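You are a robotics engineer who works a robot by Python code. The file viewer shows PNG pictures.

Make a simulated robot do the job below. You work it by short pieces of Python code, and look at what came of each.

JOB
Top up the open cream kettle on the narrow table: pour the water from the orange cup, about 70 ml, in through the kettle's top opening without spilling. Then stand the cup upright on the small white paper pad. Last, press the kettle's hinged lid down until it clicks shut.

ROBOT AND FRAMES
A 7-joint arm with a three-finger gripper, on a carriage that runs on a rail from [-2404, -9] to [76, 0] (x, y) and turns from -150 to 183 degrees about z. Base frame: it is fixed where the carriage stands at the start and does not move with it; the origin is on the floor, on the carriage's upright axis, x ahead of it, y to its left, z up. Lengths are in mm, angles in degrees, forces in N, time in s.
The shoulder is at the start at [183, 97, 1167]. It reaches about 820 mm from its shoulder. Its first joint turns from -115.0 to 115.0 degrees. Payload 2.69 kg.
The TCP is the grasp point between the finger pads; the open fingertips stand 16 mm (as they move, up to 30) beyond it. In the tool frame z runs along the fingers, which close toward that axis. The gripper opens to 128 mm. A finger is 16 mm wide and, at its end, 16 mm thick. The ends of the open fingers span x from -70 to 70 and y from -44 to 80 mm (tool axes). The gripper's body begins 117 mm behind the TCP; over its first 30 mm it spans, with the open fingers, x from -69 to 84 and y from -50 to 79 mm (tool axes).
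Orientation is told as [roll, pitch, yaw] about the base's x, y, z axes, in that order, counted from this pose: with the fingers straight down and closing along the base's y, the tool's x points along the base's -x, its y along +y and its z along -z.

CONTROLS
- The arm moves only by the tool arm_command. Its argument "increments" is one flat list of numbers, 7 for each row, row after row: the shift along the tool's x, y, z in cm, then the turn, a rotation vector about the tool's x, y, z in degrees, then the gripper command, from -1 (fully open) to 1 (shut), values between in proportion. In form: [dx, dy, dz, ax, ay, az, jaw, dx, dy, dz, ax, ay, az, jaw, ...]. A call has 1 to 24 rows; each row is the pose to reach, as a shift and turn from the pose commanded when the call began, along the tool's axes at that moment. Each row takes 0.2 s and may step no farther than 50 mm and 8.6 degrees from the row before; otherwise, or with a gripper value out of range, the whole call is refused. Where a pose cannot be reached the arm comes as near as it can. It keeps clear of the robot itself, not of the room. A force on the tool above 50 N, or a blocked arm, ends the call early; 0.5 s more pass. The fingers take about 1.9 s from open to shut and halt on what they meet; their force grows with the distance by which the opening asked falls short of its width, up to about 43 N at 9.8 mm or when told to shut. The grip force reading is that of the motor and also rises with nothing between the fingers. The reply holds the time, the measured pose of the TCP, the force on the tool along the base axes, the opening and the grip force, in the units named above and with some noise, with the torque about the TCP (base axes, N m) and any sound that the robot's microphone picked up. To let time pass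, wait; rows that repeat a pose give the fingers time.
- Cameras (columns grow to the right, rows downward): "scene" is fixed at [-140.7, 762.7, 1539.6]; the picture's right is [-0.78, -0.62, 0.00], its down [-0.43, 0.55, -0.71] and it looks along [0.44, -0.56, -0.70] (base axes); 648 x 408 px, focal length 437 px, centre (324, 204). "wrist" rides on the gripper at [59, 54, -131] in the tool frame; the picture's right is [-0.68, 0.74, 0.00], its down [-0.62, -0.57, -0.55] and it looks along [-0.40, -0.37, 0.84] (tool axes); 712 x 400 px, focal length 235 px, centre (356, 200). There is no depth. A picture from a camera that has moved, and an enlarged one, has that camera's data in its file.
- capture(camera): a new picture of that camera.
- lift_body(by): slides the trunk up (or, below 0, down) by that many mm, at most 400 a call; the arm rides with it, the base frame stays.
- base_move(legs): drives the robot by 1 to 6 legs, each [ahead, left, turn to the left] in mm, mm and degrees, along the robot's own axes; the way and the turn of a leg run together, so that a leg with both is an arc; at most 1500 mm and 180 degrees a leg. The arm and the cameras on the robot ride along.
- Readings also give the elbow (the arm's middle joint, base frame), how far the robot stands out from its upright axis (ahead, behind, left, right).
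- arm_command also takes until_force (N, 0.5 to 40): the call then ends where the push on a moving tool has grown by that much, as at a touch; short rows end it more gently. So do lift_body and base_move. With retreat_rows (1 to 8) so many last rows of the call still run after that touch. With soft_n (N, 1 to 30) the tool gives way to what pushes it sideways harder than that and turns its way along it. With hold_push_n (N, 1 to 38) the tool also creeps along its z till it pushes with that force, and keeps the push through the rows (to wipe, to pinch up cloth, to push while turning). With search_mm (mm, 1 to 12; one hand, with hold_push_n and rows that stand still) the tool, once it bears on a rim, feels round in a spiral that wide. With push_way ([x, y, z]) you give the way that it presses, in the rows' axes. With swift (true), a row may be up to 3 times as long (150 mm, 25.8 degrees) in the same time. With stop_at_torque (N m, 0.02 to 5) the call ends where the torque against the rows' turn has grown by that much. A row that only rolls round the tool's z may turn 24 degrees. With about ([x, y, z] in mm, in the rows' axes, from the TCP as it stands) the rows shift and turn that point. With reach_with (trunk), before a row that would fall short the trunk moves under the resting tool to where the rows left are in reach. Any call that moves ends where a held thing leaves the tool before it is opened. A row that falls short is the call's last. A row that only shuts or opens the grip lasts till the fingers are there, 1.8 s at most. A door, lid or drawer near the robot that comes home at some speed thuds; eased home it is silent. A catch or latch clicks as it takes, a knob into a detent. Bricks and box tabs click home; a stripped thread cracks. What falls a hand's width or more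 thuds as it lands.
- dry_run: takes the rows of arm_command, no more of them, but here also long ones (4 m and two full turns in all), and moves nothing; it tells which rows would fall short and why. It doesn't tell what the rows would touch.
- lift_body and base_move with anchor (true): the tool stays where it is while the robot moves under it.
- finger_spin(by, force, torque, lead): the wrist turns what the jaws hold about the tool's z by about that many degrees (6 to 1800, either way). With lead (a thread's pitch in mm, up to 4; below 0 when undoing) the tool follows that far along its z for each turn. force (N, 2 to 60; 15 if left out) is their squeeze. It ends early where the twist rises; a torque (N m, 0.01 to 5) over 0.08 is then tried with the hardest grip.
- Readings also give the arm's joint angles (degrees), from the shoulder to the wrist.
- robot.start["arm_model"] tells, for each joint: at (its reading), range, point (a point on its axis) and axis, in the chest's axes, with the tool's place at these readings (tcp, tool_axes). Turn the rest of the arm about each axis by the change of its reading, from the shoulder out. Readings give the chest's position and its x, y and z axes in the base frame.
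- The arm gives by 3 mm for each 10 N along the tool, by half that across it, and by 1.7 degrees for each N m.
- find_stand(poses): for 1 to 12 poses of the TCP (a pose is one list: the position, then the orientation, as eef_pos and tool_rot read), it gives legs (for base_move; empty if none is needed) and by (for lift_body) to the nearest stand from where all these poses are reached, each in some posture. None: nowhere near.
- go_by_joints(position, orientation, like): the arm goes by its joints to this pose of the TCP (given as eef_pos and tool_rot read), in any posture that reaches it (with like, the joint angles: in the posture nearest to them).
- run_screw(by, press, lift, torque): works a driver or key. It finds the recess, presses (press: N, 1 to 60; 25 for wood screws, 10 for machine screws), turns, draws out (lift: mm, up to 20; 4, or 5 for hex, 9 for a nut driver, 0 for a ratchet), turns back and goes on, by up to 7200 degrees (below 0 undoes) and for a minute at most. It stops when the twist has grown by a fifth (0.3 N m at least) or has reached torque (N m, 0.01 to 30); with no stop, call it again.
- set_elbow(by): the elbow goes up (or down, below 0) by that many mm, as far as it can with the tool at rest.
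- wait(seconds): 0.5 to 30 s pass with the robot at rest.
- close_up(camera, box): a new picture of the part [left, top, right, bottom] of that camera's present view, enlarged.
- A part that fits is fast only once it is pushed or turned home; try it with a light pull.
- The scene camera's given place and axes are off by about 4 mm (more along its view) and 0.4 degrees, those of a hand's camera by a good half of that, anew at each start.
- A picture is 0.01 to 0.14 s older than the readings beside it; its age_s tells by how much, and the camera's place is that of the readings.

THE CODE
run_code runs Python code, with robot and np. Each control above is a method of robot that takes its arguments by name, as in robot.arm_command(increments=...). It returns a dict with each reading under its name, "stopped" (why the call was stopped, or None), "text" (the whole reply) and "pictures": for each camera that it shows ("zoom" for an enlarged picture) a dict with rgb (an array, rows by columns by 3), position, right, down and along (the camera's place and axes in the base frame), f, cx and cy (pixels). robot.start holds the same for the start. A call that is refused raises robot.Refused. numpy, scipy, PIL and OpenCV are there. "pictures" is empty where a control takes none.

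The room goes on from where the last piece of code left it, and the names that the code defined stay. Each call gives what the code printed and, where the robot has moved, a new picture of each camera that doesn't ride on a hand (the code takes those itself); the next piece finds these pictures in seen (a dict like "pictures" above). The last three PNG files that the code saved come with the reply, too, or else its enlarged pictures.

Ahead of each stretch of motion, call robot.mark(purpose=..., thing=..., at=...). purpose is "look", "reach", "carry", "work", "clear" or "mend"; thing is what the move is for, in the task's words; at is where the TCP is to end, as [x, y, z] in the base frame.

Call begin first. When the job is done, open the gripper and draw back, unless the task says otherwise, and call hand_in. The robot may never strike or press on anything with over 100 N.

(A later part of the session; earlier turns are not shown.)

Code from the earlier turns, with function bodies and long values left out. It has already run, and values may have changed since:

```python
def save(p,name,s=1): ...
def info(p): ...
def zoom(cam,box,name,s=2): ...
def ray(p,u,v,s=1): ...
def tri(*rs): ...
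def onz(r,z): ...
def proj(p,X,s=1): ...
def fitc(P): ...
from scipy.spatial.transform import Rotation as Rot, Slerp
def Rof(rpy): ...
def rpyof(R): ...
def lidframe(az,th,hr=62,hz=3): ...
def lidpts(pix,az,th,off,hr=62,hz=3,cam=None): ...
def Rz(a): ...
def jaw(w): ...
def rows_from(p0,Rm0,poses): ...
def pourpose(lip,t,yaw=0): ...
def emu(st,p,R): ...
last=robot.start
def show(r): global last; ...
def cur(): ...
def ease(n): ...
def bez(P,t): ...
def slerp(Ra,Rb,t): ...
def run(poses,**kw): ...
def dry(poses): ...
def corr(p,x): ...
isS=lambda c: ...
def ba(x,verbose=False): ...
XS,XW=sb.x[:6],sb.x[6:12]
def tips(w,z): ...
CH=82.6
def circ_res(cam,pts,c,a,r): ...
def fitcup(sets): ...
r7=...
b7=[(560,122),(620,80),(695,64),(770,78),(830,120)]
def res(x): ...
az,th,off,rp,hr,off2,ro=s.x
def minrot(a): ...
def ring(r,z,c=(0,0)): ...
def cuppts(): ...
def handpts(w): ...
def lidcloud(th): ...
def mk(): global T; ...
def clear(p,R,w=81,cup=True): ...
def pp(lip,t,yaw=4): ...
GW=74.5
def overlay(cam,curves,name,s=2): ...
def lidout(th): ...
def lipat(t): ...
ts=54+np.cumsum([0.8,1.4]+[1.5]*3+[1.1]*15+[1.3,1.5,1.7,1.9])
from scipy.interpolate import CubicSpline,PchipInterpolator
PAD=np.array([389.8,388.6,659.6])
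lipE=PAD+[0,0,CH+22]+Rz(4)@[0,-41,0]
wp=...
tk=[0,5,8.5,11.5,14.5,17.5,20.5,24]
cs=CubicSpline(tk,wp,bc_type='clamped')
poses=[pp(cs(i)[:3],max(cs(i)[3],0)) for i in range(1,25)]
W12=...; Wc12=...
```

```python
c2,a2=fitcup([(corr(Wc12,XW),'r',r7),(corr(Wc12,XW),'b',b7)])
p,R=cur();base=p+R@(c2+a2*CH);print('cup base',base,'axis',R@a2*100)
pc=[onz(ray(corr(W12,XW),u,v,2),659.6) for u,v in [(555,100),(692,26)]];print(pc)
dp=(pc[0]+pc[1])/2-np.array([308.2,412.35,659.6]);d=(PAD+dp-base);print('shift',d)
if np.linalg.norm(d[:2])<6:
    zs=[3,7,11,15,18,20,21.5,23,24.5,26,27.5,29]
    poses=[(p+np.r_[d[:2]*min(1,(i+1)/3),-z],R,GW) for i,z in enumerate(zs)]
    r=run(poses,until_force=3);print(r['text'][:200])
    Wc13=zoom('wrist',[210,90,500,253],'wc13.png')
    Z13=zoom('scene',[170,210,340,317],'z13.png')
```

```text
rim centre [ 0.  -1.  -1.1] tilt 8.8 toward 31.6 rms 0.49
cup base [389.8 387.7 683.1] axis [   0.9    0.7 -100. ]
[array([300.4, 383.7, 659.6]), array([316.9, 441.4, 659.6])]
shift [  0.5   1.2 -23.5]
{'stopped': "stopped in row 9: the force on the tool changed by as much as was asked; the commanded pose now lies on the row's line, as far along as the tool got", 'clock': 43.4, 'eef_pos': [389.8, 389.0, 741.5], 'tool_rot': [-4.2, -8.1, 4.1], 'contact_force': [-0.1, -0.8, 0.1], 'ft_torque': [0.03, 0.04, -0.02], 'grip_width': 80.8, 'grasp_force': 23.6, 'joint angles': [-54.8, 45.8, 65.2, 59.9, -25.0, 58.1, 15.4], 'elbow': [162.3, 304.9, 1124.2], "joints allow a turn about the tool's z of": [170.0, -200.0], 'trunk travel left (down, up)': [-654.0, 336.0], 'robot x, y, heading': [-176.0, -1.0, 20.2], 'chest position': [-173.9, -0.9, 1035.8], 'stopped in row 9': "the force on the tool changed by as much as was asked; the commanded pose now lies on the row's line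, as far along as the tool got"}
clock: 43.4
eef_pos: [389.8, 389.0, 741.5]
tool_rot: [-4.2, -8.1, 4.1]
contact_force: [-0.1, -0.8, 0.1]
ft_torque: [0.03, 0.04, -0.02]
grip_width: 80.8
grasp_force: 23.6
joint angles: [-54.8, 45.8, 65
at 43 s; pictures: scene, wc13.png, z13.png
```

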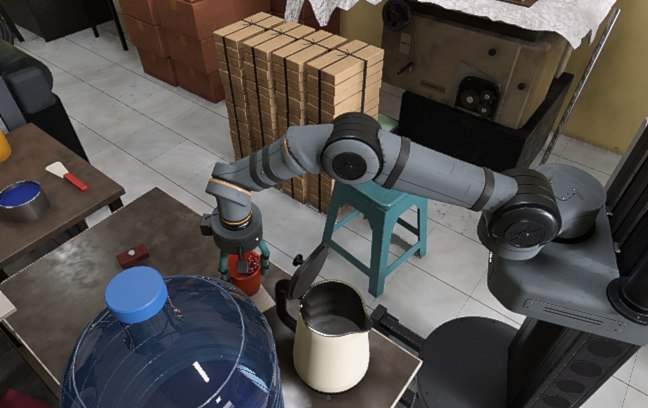

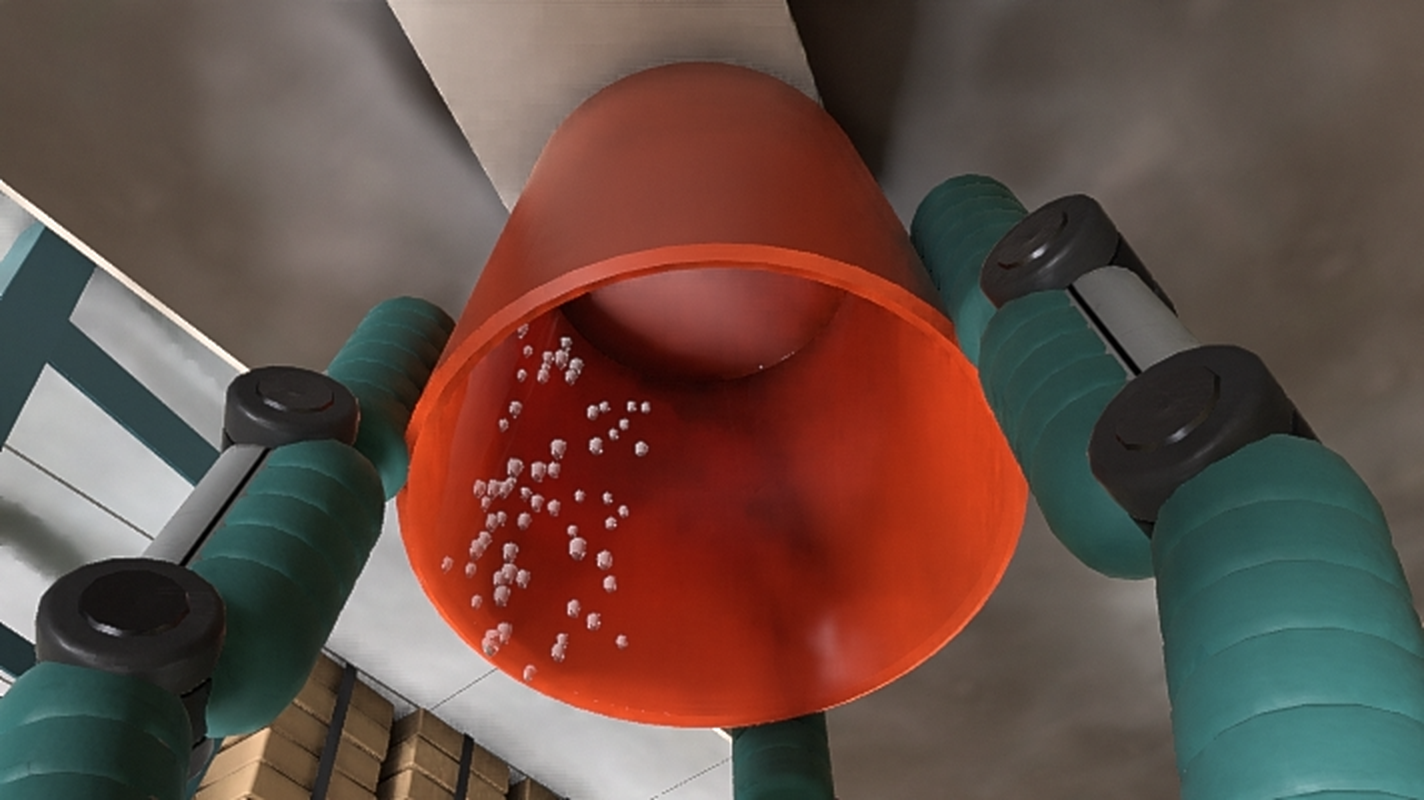

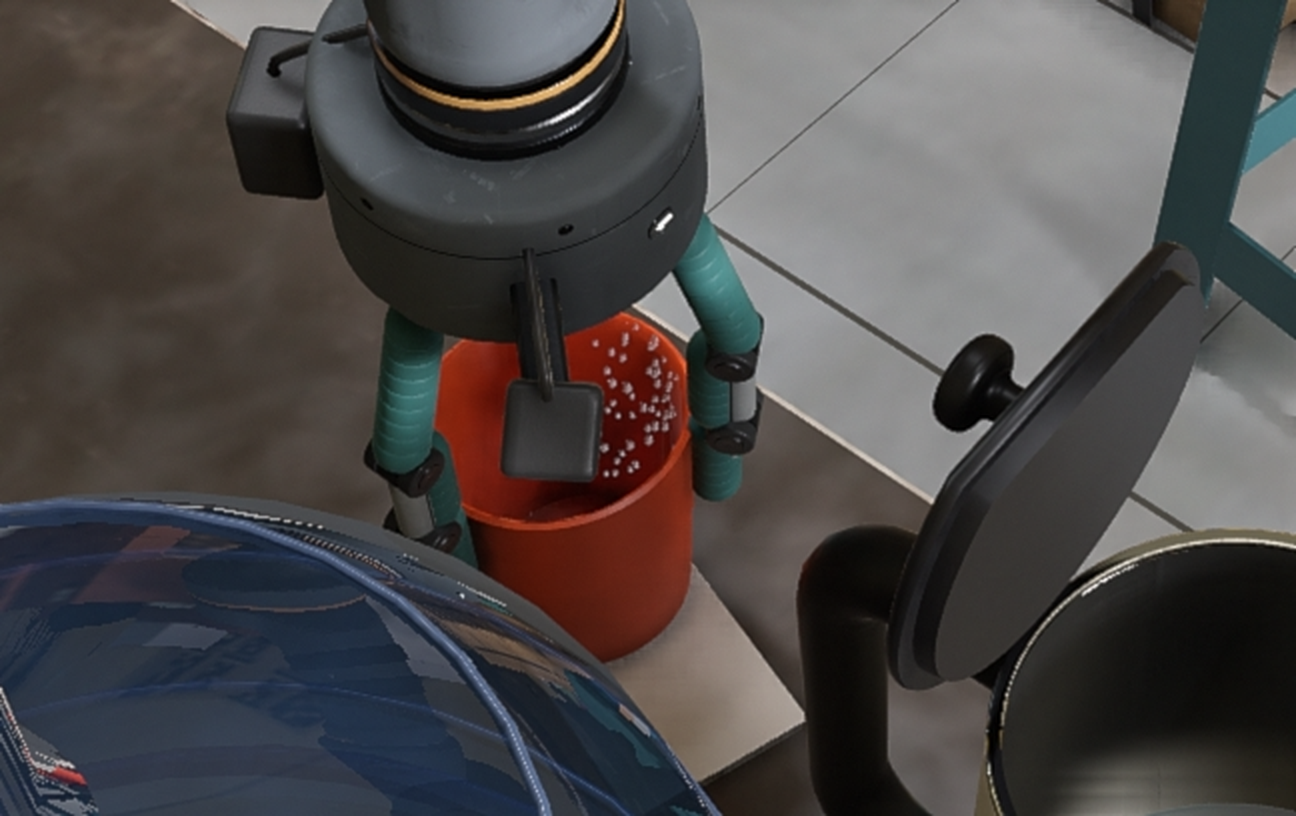

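```python
p,R=cur()
robot.mark(purpose='clear',thing='orange cup',at=[float(x) for x in p+[-5,3,75]])
poses=[(p,R,92),(p,R,106)]+[(p+np.array([-5,3,75])*t,R,108) for t in (0.06,0.24,0.56,1.0)]
run(poses)
W14=robot.capture(camera='wrist')['pictures']['wrist'];save(W14,'w14.png',2)
LW=56;bdir=Rz(az)@[1,0,0];UP=np.array([0,0,1.])
RL=Rot.from_rotvec(np.radians(-4)*np.cross(UP,bdir)).as_matrix()@Rof([0,0,30+az])
def lidtcp(t,ec=92,nt=4):
    H,e,sv,n=lidframe(az,t,hr)
    tip=H+e*ec+n*(nt+4)+bdir*4-UP*4
    off=np.array([18*np.cos(np.radians(30)),18*np.sin(np.radians(30)),30])
    return tip-RL@off
print(lidtcp(97),lidtcp(82),lidtcp(0),rpyof(RL))
p,R=cur()
tt=ease(13)
poses=[(bez([p,p+[-10,5,110],[340,412,985],lidtcp(97)],t),slerp(R,RL,t),108-(108-LW)*min(1,t*1.4)) for t in tt]
cl=[min(v[0] for v in clear(a,b,w,False).values()) for a,b,w in poses];print(cl)
if last['stopped'] is None and min(cl)>=8 and dry(poses+[(lidtcp(t),RL,LW) for t in (80,60,40,20,0,-5)]):
    robot.mark(purpose='reach',thing="kettle's hinged lid",at=[float(x) for x in lidtcp(97)])
    run(poses)
    W15=robot.capture(camera='wrist')['pictures']['wrist'];save(W15,'w15.png',2)
    Z15=zoom('scene',[200,200,380,313],'z15.png')
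```

```text
{'stopped': None, 'clock': 45.5, 'eef_pos': [385.1, 393.9, 818.6], 'tool_rot': [-4.2, -8.1, 4.2], 'contact_force': [0.3, 0.2, 0.6], 'ft_torque': [-0.03, 0.02, -0.01], 'grip_width': 107.7, 'grasp_force': 0.1, 'joint angles': [-52.9, 42.9, 55.7, 61.3, -27.2, 67.7, 11.9], 'elbow': [150.6, 297.0, 1168.5], "joints allow a turn about the tool's z of": [180.0, -200.0], 'trunk travel left (down, up)': [-654.0, 336.0], 'robot x, y, heading': [-176.0, -1.0, 20.2], 'chest position': [-173.8, -0.7, 1035.8]}
[221.8 414.3 971.5] [197.9 412.6 973.4] [111.  406.5 889.2] [-2.  -3.5 34.1]
[74, 77, 78, 78, 77, 75, 74, 74, 75, 56, 36, 23, 19]
every row is in reach
{'stopped': None, 'clock': 48.6, 'eef_pos': [222.9, 413.5, 970.4], 'tool_rot': [-2.2, -3.2, 34.2], 'contact_force': [-0.1, -0.1, -0.8], 'ft_torque': [0.0, 0.0, 0.0], 'grip_width': 56.0, 'grasp_force': 0.1, 'joint angles': [-60.5, 41.5, 23.6, 83.8, -26.3, 82.5, -18.0], 'elbow': [21.7, 268.2, 1284.9], "joints allow a turn about the tool's z of": [200.0, -170.0], 'trunk travel left (down, up)': [-654.0, 336.0], 'robot x, y, heading': [-176.0, -1.0, 20.2], 'chest position': [-174.0, -0.8, 1036.6]}
at 49 s; pictures: scene, w14.png, w15.png, z15.png
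```

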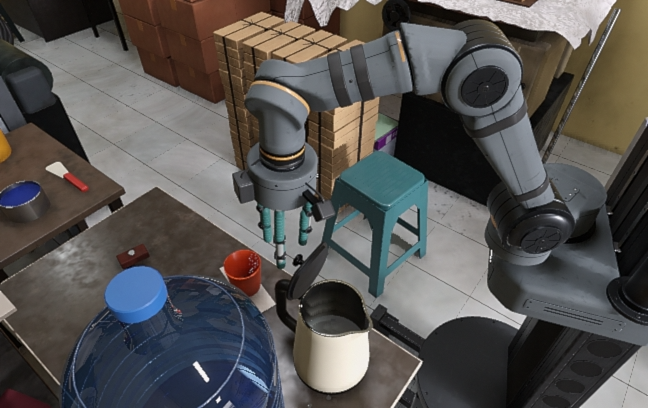

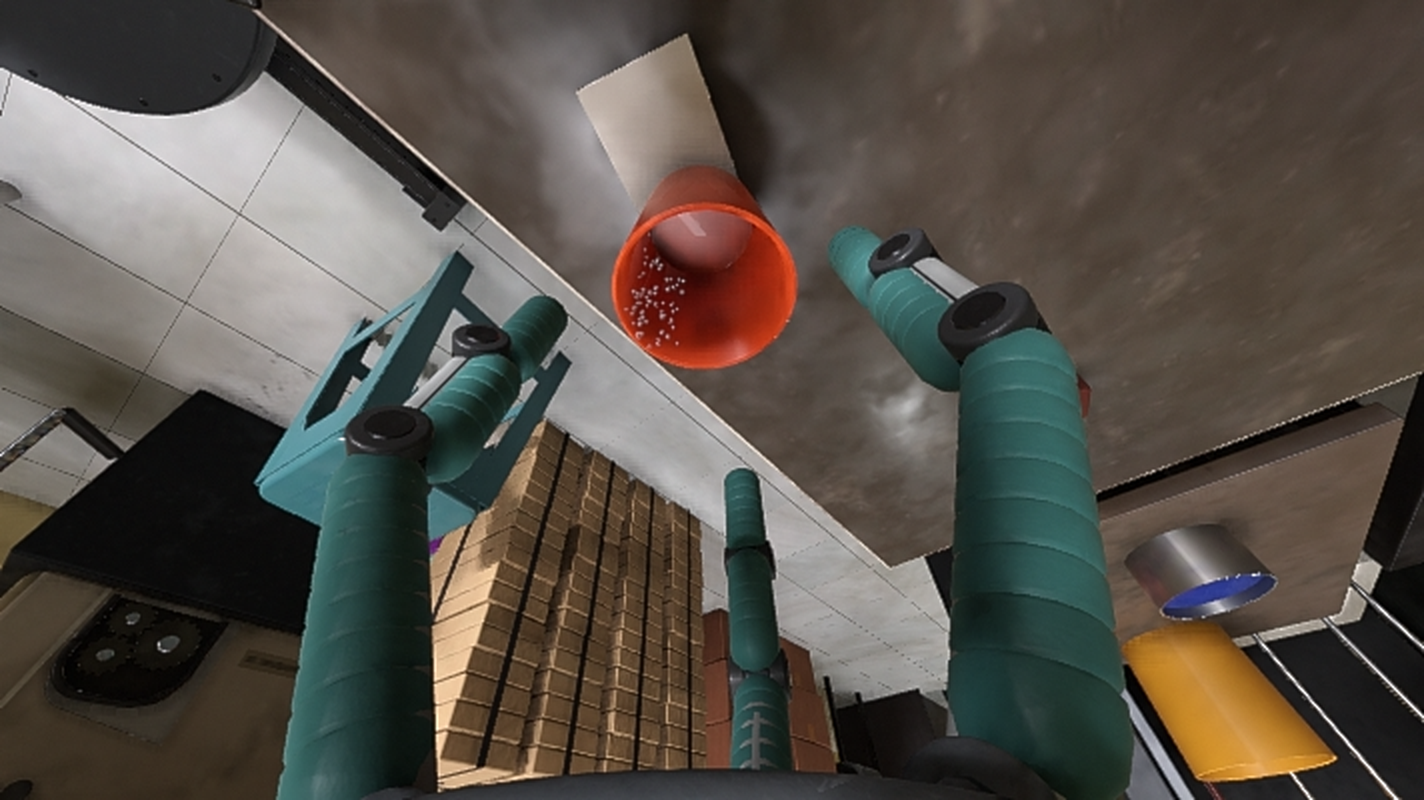

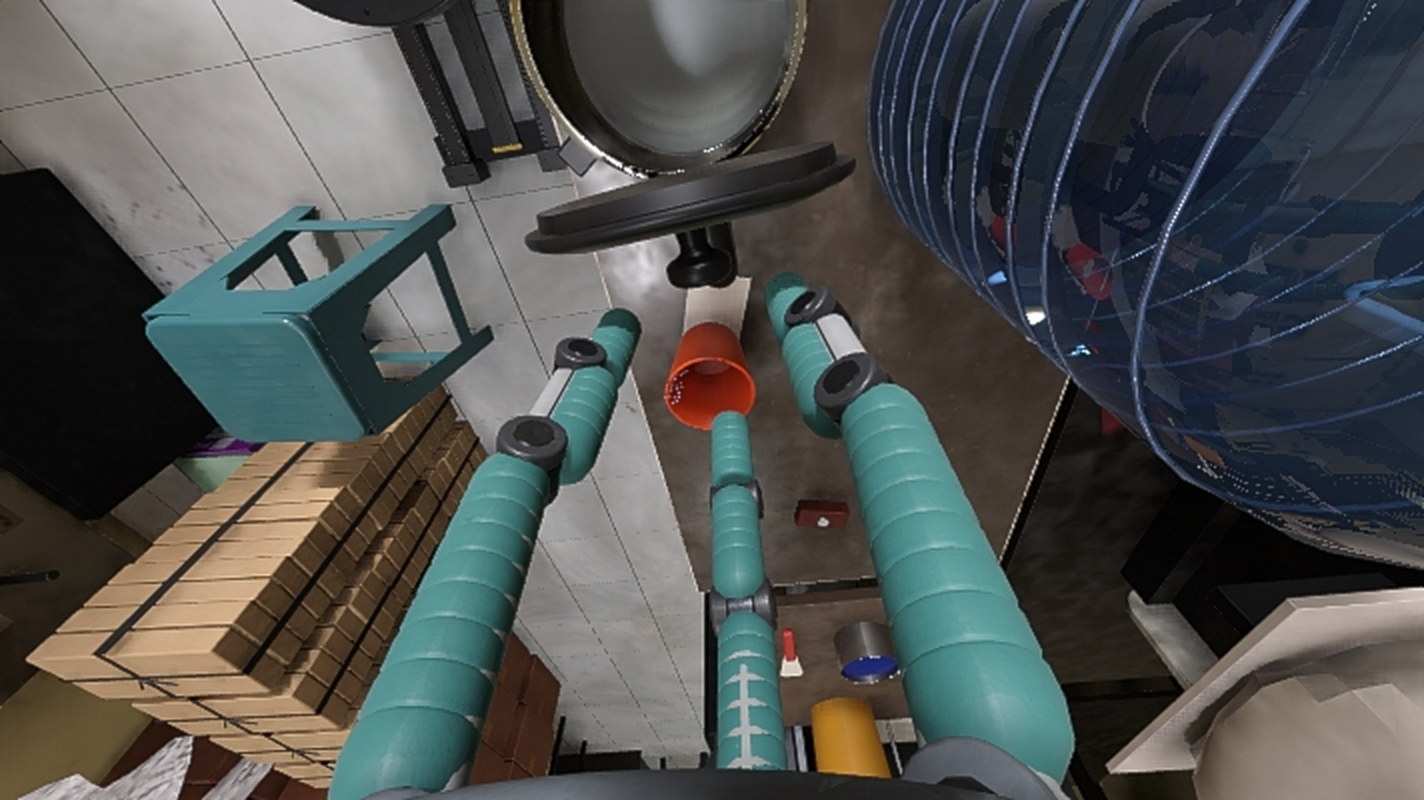

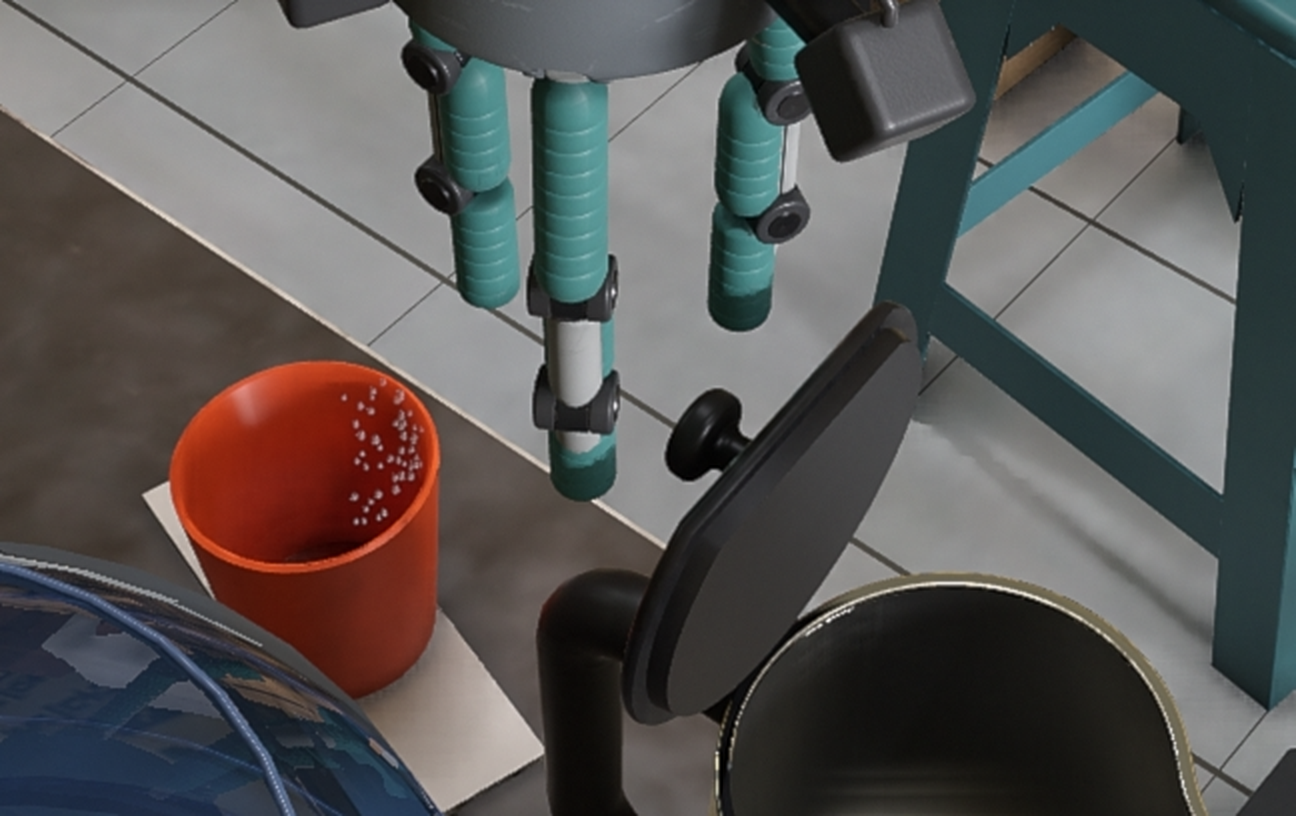

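```python
p,R=cur();H,e,sv,n=lidframe(az,th,hr);M=np.stack([e,sv,n])
for nm,a,b in [('tipA',(584,476),(784,289)),('tipB',(739,307),(620,322)),('tipC',(488,286),(729,420)),('knob',(703,434),(698,272))]:
    X,er=tri(ray(corr(Z15,XS),*a,2),ray(corr(W15,XW),*b,2));print(nm,'tool',R.T@(X-p),'lid',M@(X-H),er)
robot.mark(purpose='work',thing="kettle's hinged lid",at=[float(x) for x in lidtcp(0)])
poses=[(lidtcp(t),RL,LW) for t in np.linspace(93,9,22)]
r=run(poses,until_force=8)
W16=robot.capture(camera='wrist')['pictures']['wrist'];save(W16,'w16.png',2)
Z16=zoom('scene',[250,245,420,352],'z16.png')
```

```text
tipA tool [ 0.6 33.9 32.7] lid [78.2 28.  36.1] [0.1, 0.1]
tipB tool [ 32.4 -19.9  31.6] lid [ 79.6 -34.5  35.7] [0.4, 0.4]
tipC tool [-30.9 -20.7  33.4] lid [73.6 -3.5 90.5] [0.4, 0.4]
knob tool [26.1 13.9 38.7] lid [73.2 -2.2 23.7] [0.9, 0.9]
{'stopped': None, 'clock': 54.9, 'eef_pos': [112.6, 408.2, 904.5], 'tool_rot': [-2.1, -3.6, 34.2], 'contact_force': [-0.3, 0.2, 1.0], 'ft_torque': [0.02, 0.02, 0.01], 'grip_width': 56.0, 'grasp_force': 0.1, 'joint angles': [-76.0, 50.5, 17.4, 111.4, -18.7, 56.2, -1.1], 'elbow': [-52.1, 260.0, 1300.4], "joints allow a turn about the tool's z of": [180.0, -190.0], 'trunk travel left (down, up)': [-654.0, 336.0], 'robot x, y, heading': [-176.0, -1.0, 20.2], 'chest position': [-174.0, -0.9, 1036.6], 'heard': 'click'}
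at 55 s; pictures: scene, w16.png, z16.png
```

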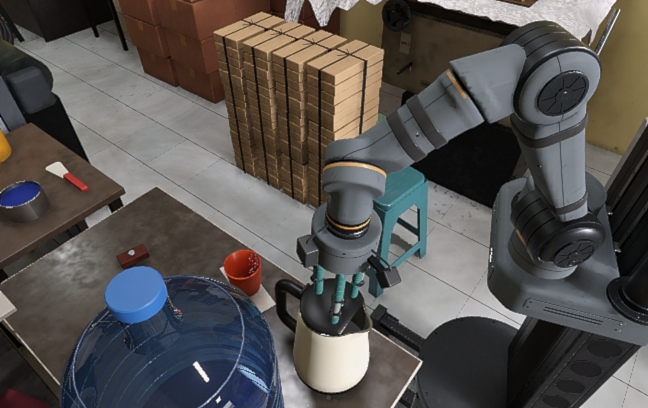

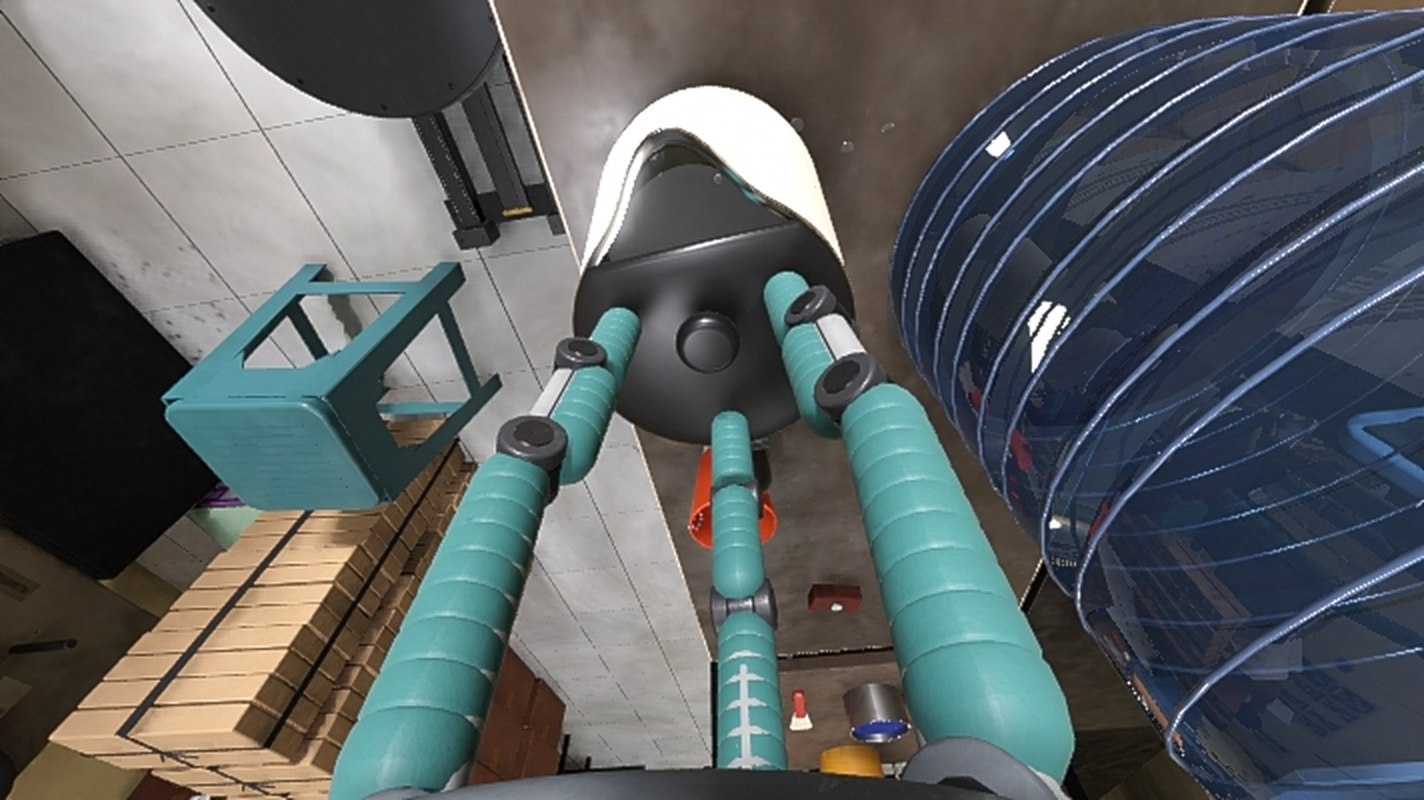

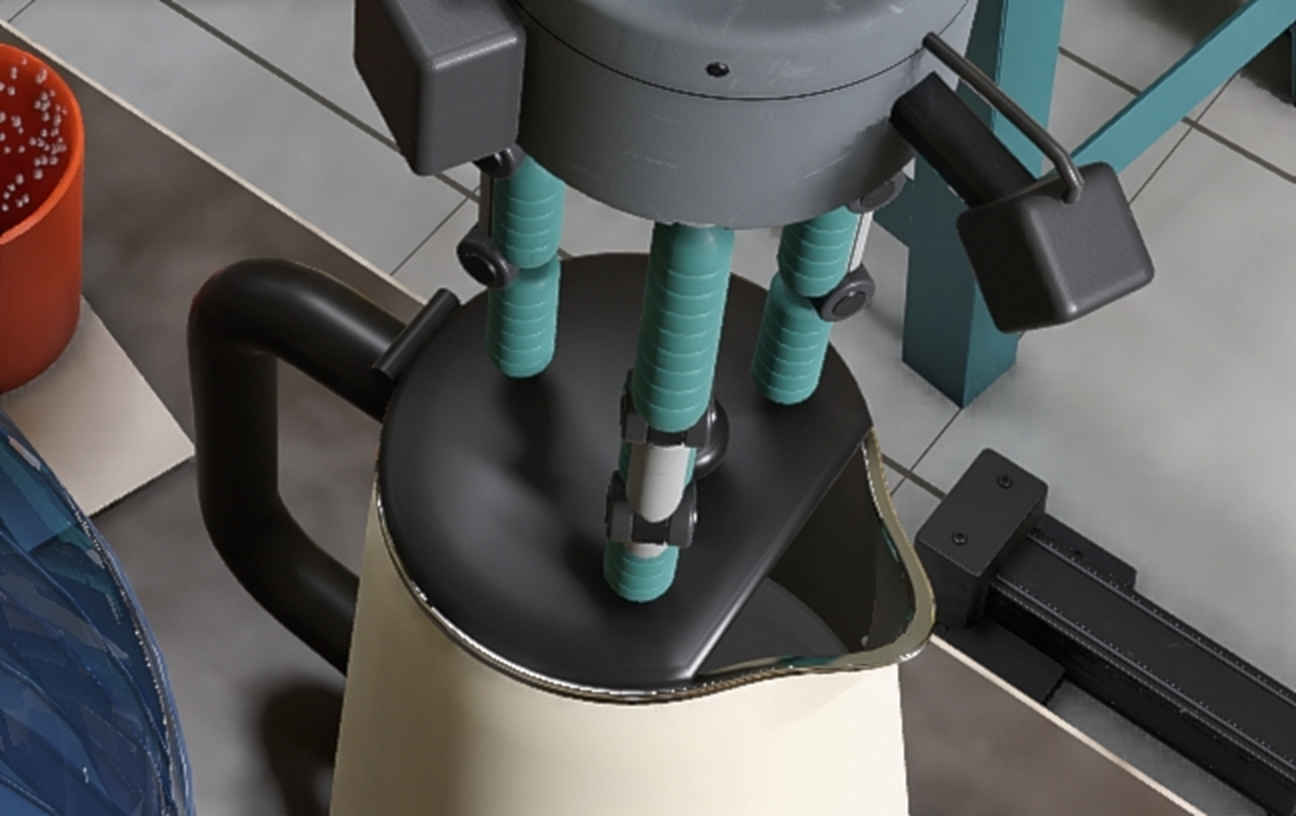

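```python
Wl=zoom('wrist',[250,25,490,160],'wl.png')
Zs=zoom('scene',[285,290,385,353],'zs.png')
H,e,sv,n=lidframe(az,0,hr);M=np.stack([e,sv,n])
for nm,a,b in [('cornerA',(692,679),(800,221)),('cornerB',(872,425),(586,269)),('tipA',(640,578),(784,289)),('tipB',(785,381),(620,322))]:
    X,er=tri(ray(corr(Z16,XS),*a,2),ray(corr(W16,XW),*b,2));print(nm,X,M@(X-H),er)
overlay(Z16,[(lidout(0)[::2],(255,255,0)),(lidout(5)[::2],(255,0,0))],'o4.png')
```

```text
cornerA [ 74.6 444.7 858.9] [105.7  40.7   4.9] [1.6, 1.6]
cornerB [ 80.4 364.8 858.5] [105.6 -39.4   4.5] [1.4, 1.4]
tipA [ 94.9 436.7 869.6] [86.  31.3 15.6] [1.2, 1.2]
tipB [ 98.2 375.2 871.8] [ 87.  -30.3  17.8] [0.6, 0.6]
at 55 s; pictures: wl.png, zs.png, o4.png
```

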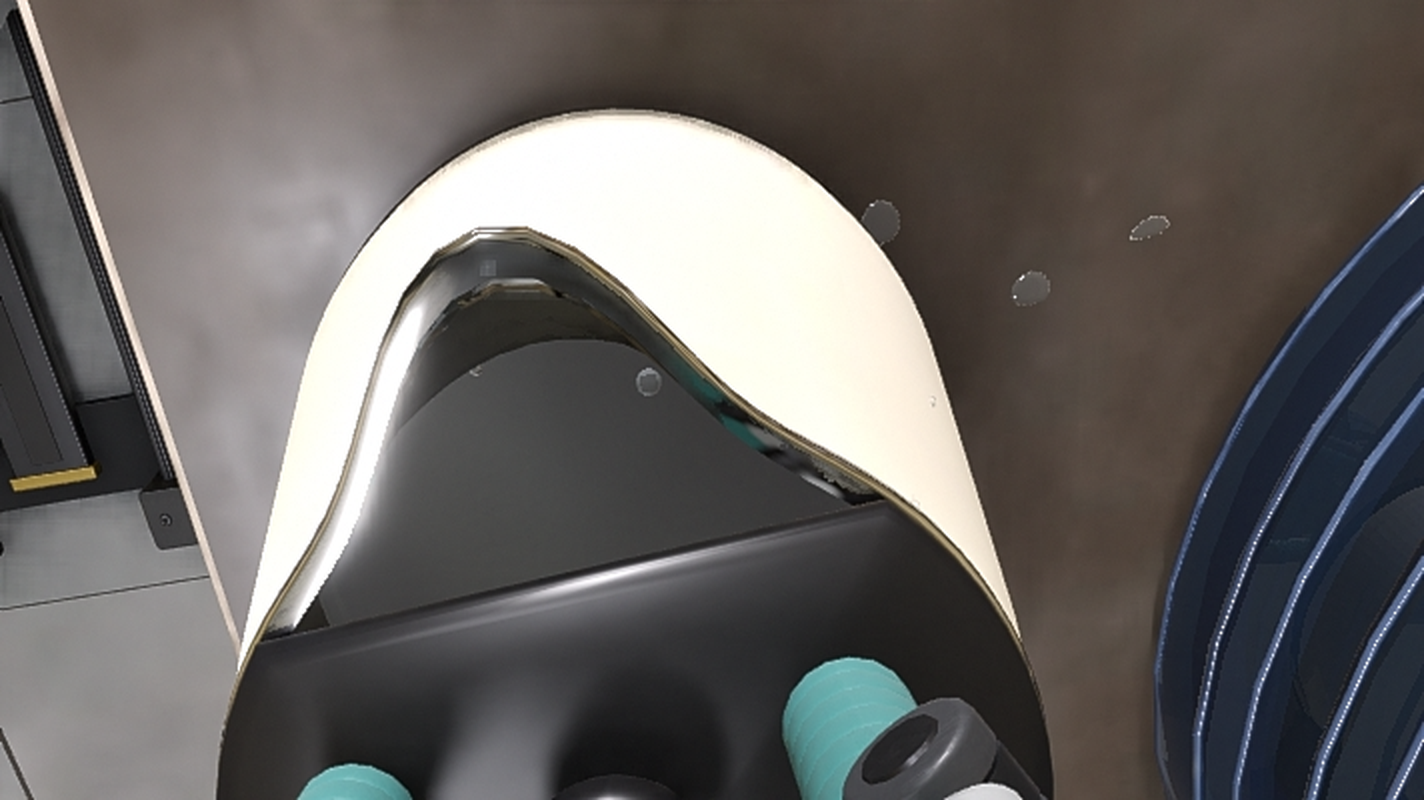

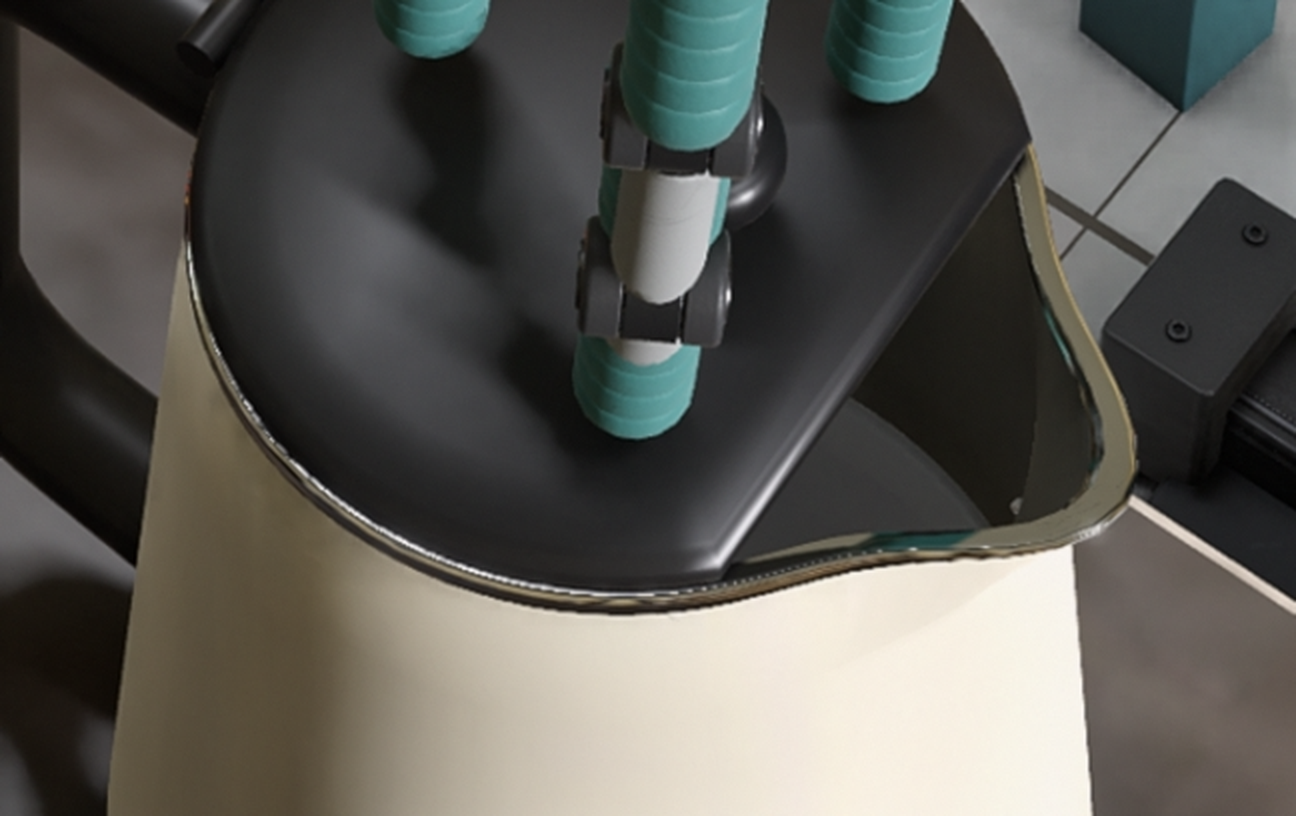

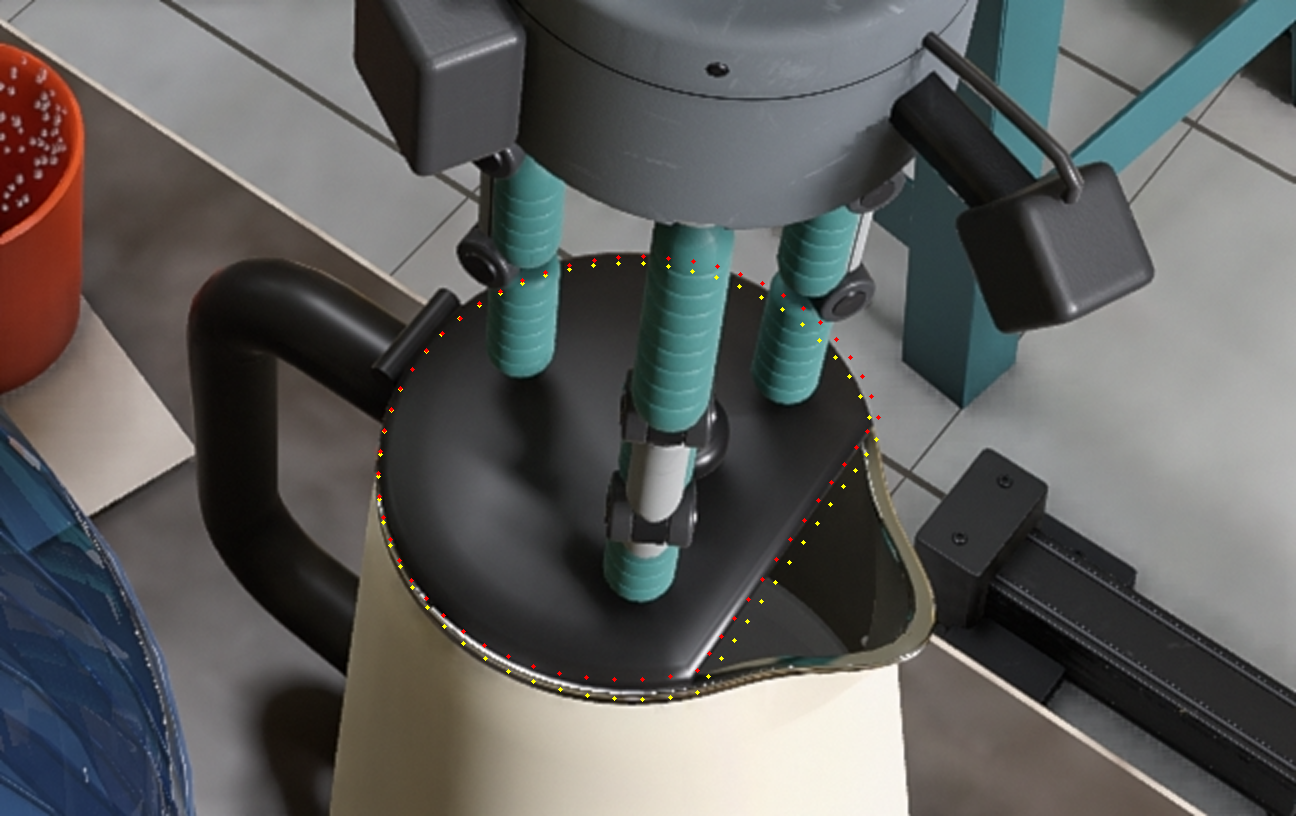

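```python
p,R=cur()
r=run([(p+[0,0,-z],R,LW) for z in np.arange(2,17,1.5)],until_force=10)
Zs2=zoom('scene',[285,290,385,353],'zs2.png')
Wl2=zoom('wrist',[250,25,490,160],'wl2.png')
```

```text
{'stopped': "stopped in row 10: the force on the tool changed by as much as was asked; the commanded pose now lies on the row's line, as far along as the tool got", 'clock': 57.4, 'eef_pos': [111.2, 406.8, 895.7], 'tool_rot': [-2.1, -3.6, 34.2], 'contact_force': [0.3, 0.1, 1.5], 'ft_torque': [-0.03, 0.02, 0.02], 'grip_width': 56.0, 'grasp_force': 0.0, 'joint angles': [-76.2, 50.8, 18.2, 112.5, -18.2, 54.0, -0.4], 'elbow': [-50.7, 261.9, 1298.9], "joints allow a turn about the tool's z of": [180.0, -190.0], 'trunk travel left (down, up)': [-655.0, 335.0], 'robot x, y, heading': [-176.0, -1.0, 20.2], 'chest position': [-174.1, -0.9, 1036.5], 'stopped in row 10': "the force on the tool changed by as much as was asked; the commanded pose now lies on the row's line, as far along as the tool got"}
at 57 s; pictures: scene, zs2.png, wl2.png
```

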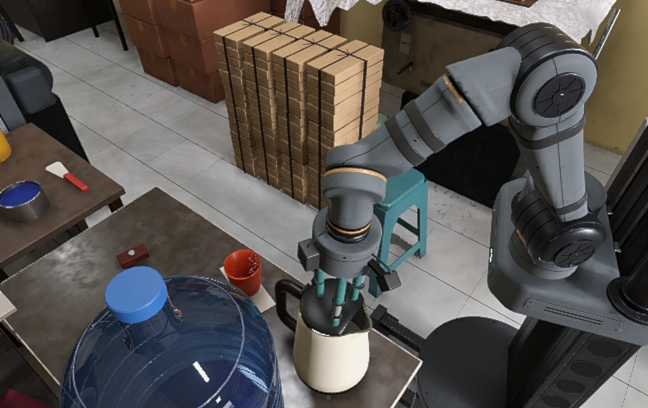

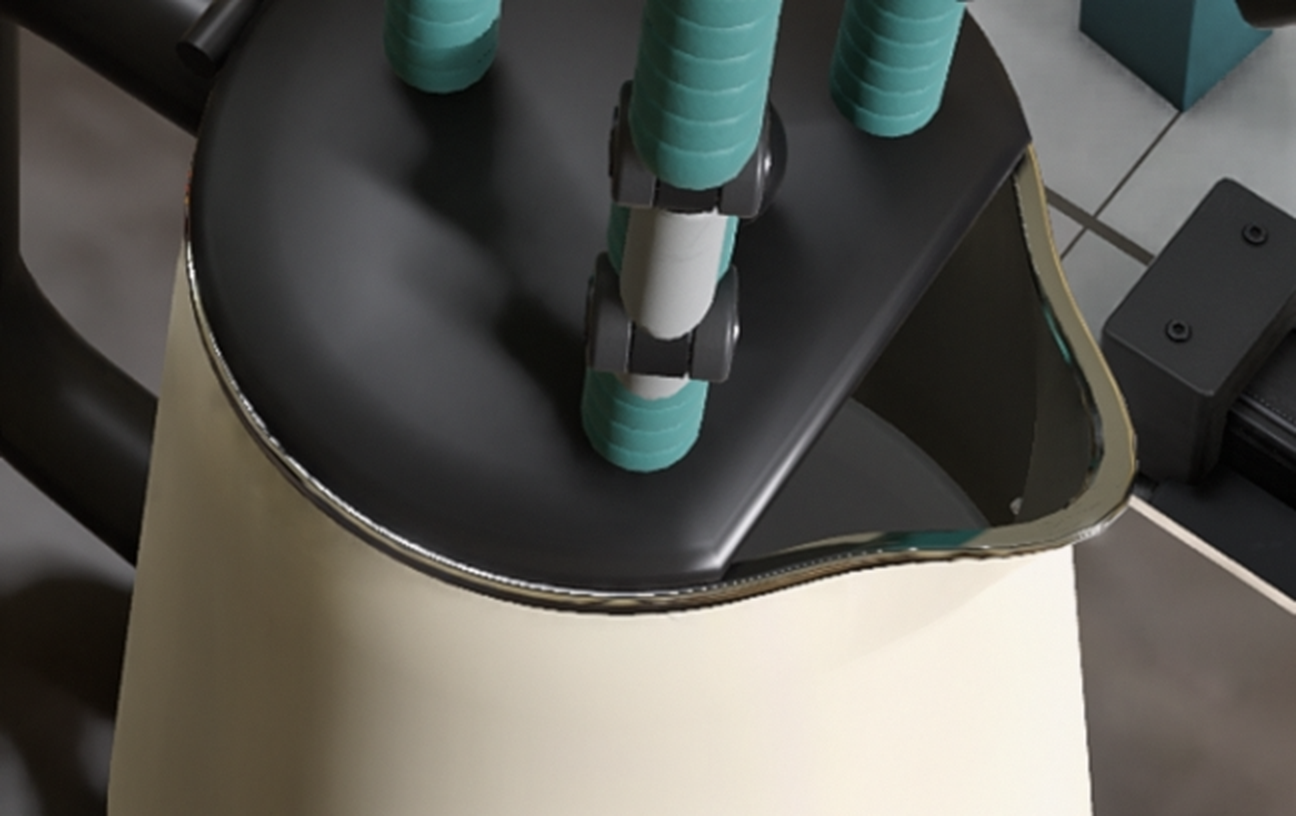

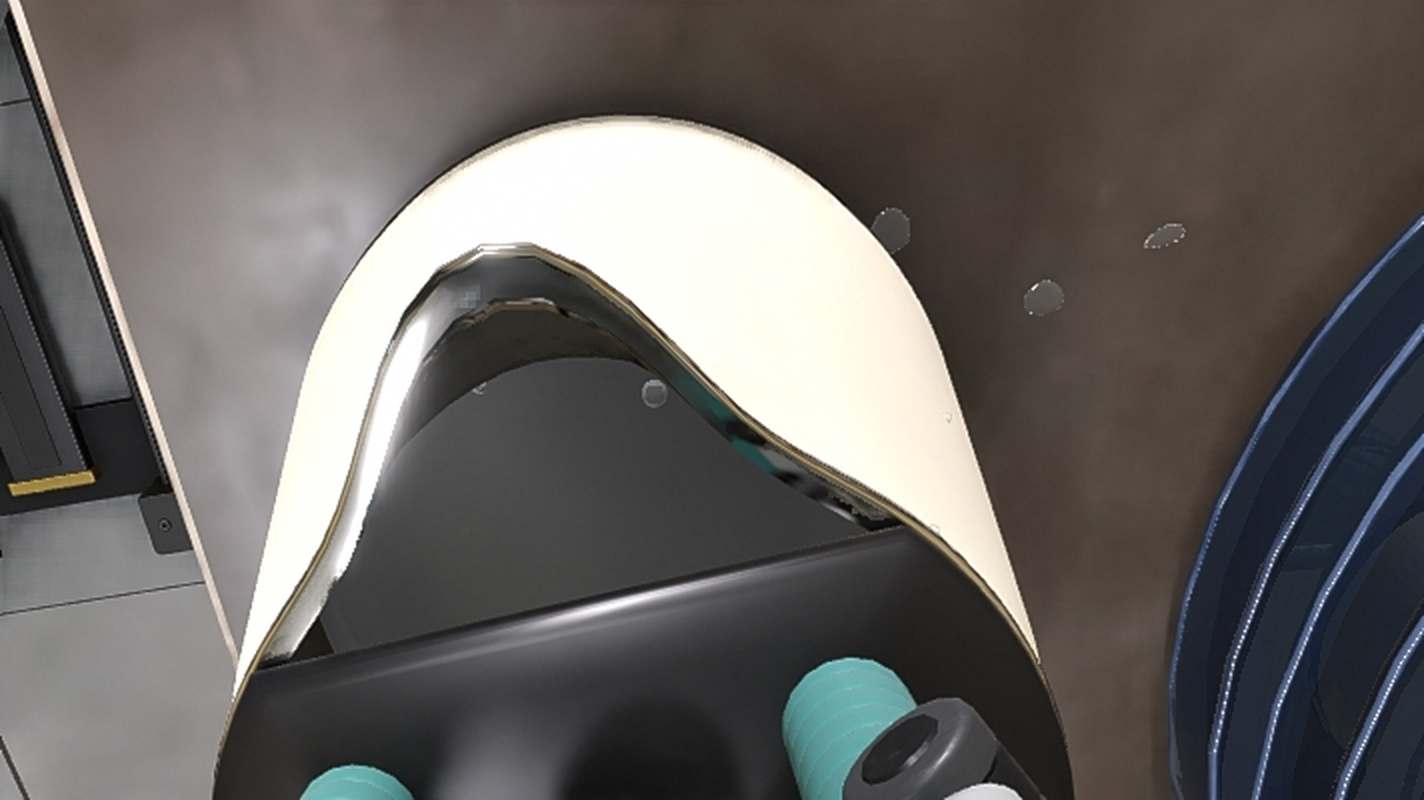

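```python
p,R=cur();pe=np.array([150,330,1030.])
poses=[(bez([p,p+[0,0,95],pe],t),R,LW if t<0.15 else min(128,LW+(128-LW)*(t-0.1)/0.6)) for t in ease(9)]
if dry(poses):
    robot.mark(purpose='clear',thing="kettle's hinged lid",at=[float(x) for x in pe])
    run(poses)
    W17=robot.capture(camera='wrist')['pictures']['wrist'];save(W17,'w17.png',2)
    Z17=zoom('scene',[170,235,445,408],'z17.png')
    print('cup rim',fitc([onz(ray(corr(Z15,XS),u,v,2),659.6+CH) for u,v in [(170,470),(195,410),(250,372),(320,360),(390,378),(432,425),(438,475),(400,535),(300,573),(230,561),(185,520)]]),PAD)
```

```text
every row is in reach
{'stopped': None, 'clock': 59.5, 'eef_pos': [151.6, 330.1, 1029.8], 'tool_rot': [-1.8, -3.8, 34.0], 'contact_force': [0.6, -0.2, 0.6], 'ft_torque': [0.02, -0.01, 0.01], 'grip_width': 127.6, 'grasp_force': 0.0, 'joint angles': [-61.3, 47.2, 0.4, 102.2, -27.6, 87.7, -25.1], 'elbow': [-62.5, 196.5, 1325.6], "joints allow a turn about the tool's z of": [200.0, -160.0], 'trunk travel left (down, up)': [-655.0, 335.0], 'robot x, y, heading': [-176.0, -1.0, 20.2], 'chest position': [-174.0, -0.9, 1036.6]}
cup rim (array([390.3, 388.3]), np.float64(42.5), 0.88) [389.8 388.6 659.6]
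at 59 s; pictures: scene, w17.png, z17.png
```

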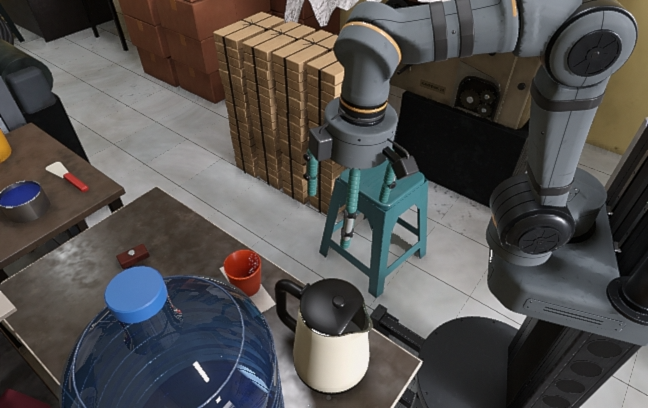

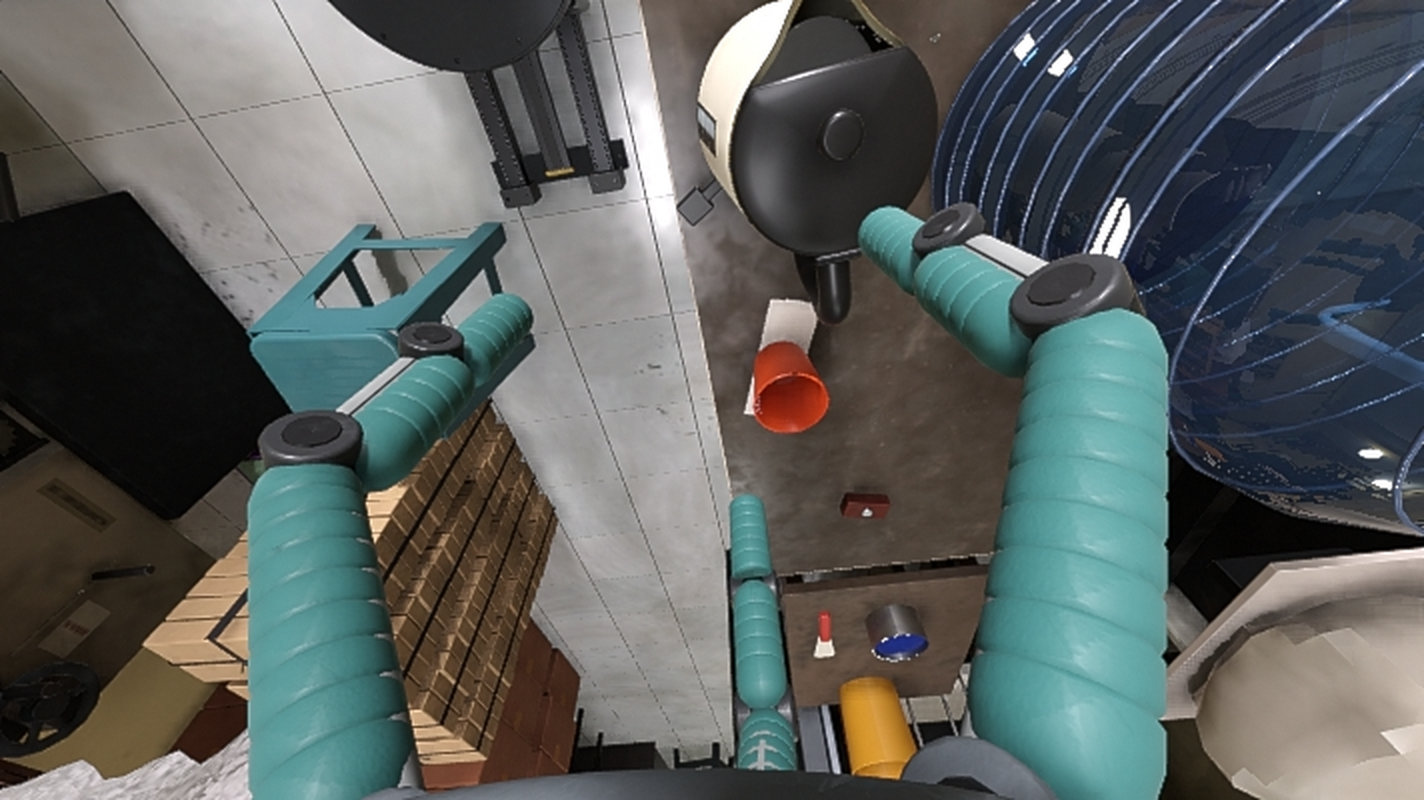

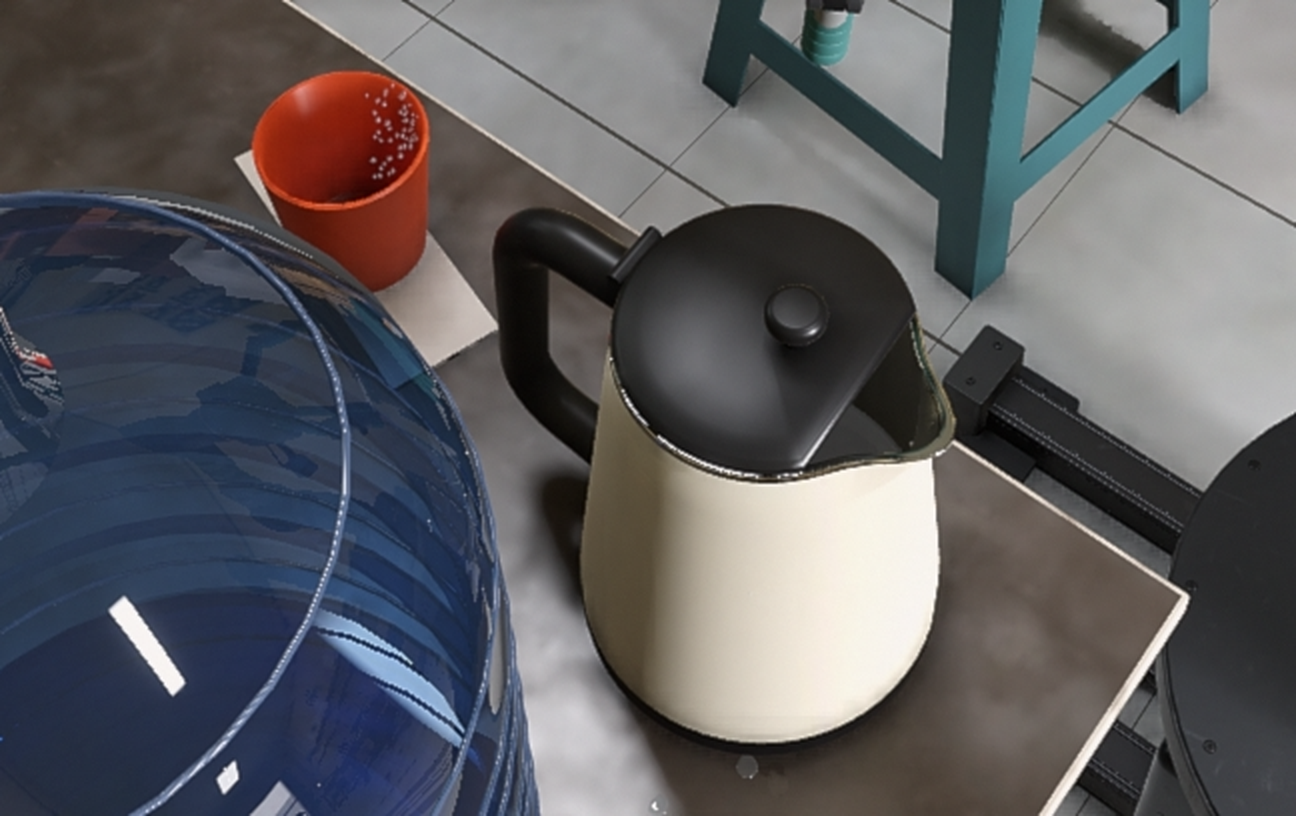

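Request:
hand_in()

```text
Handed in.
```

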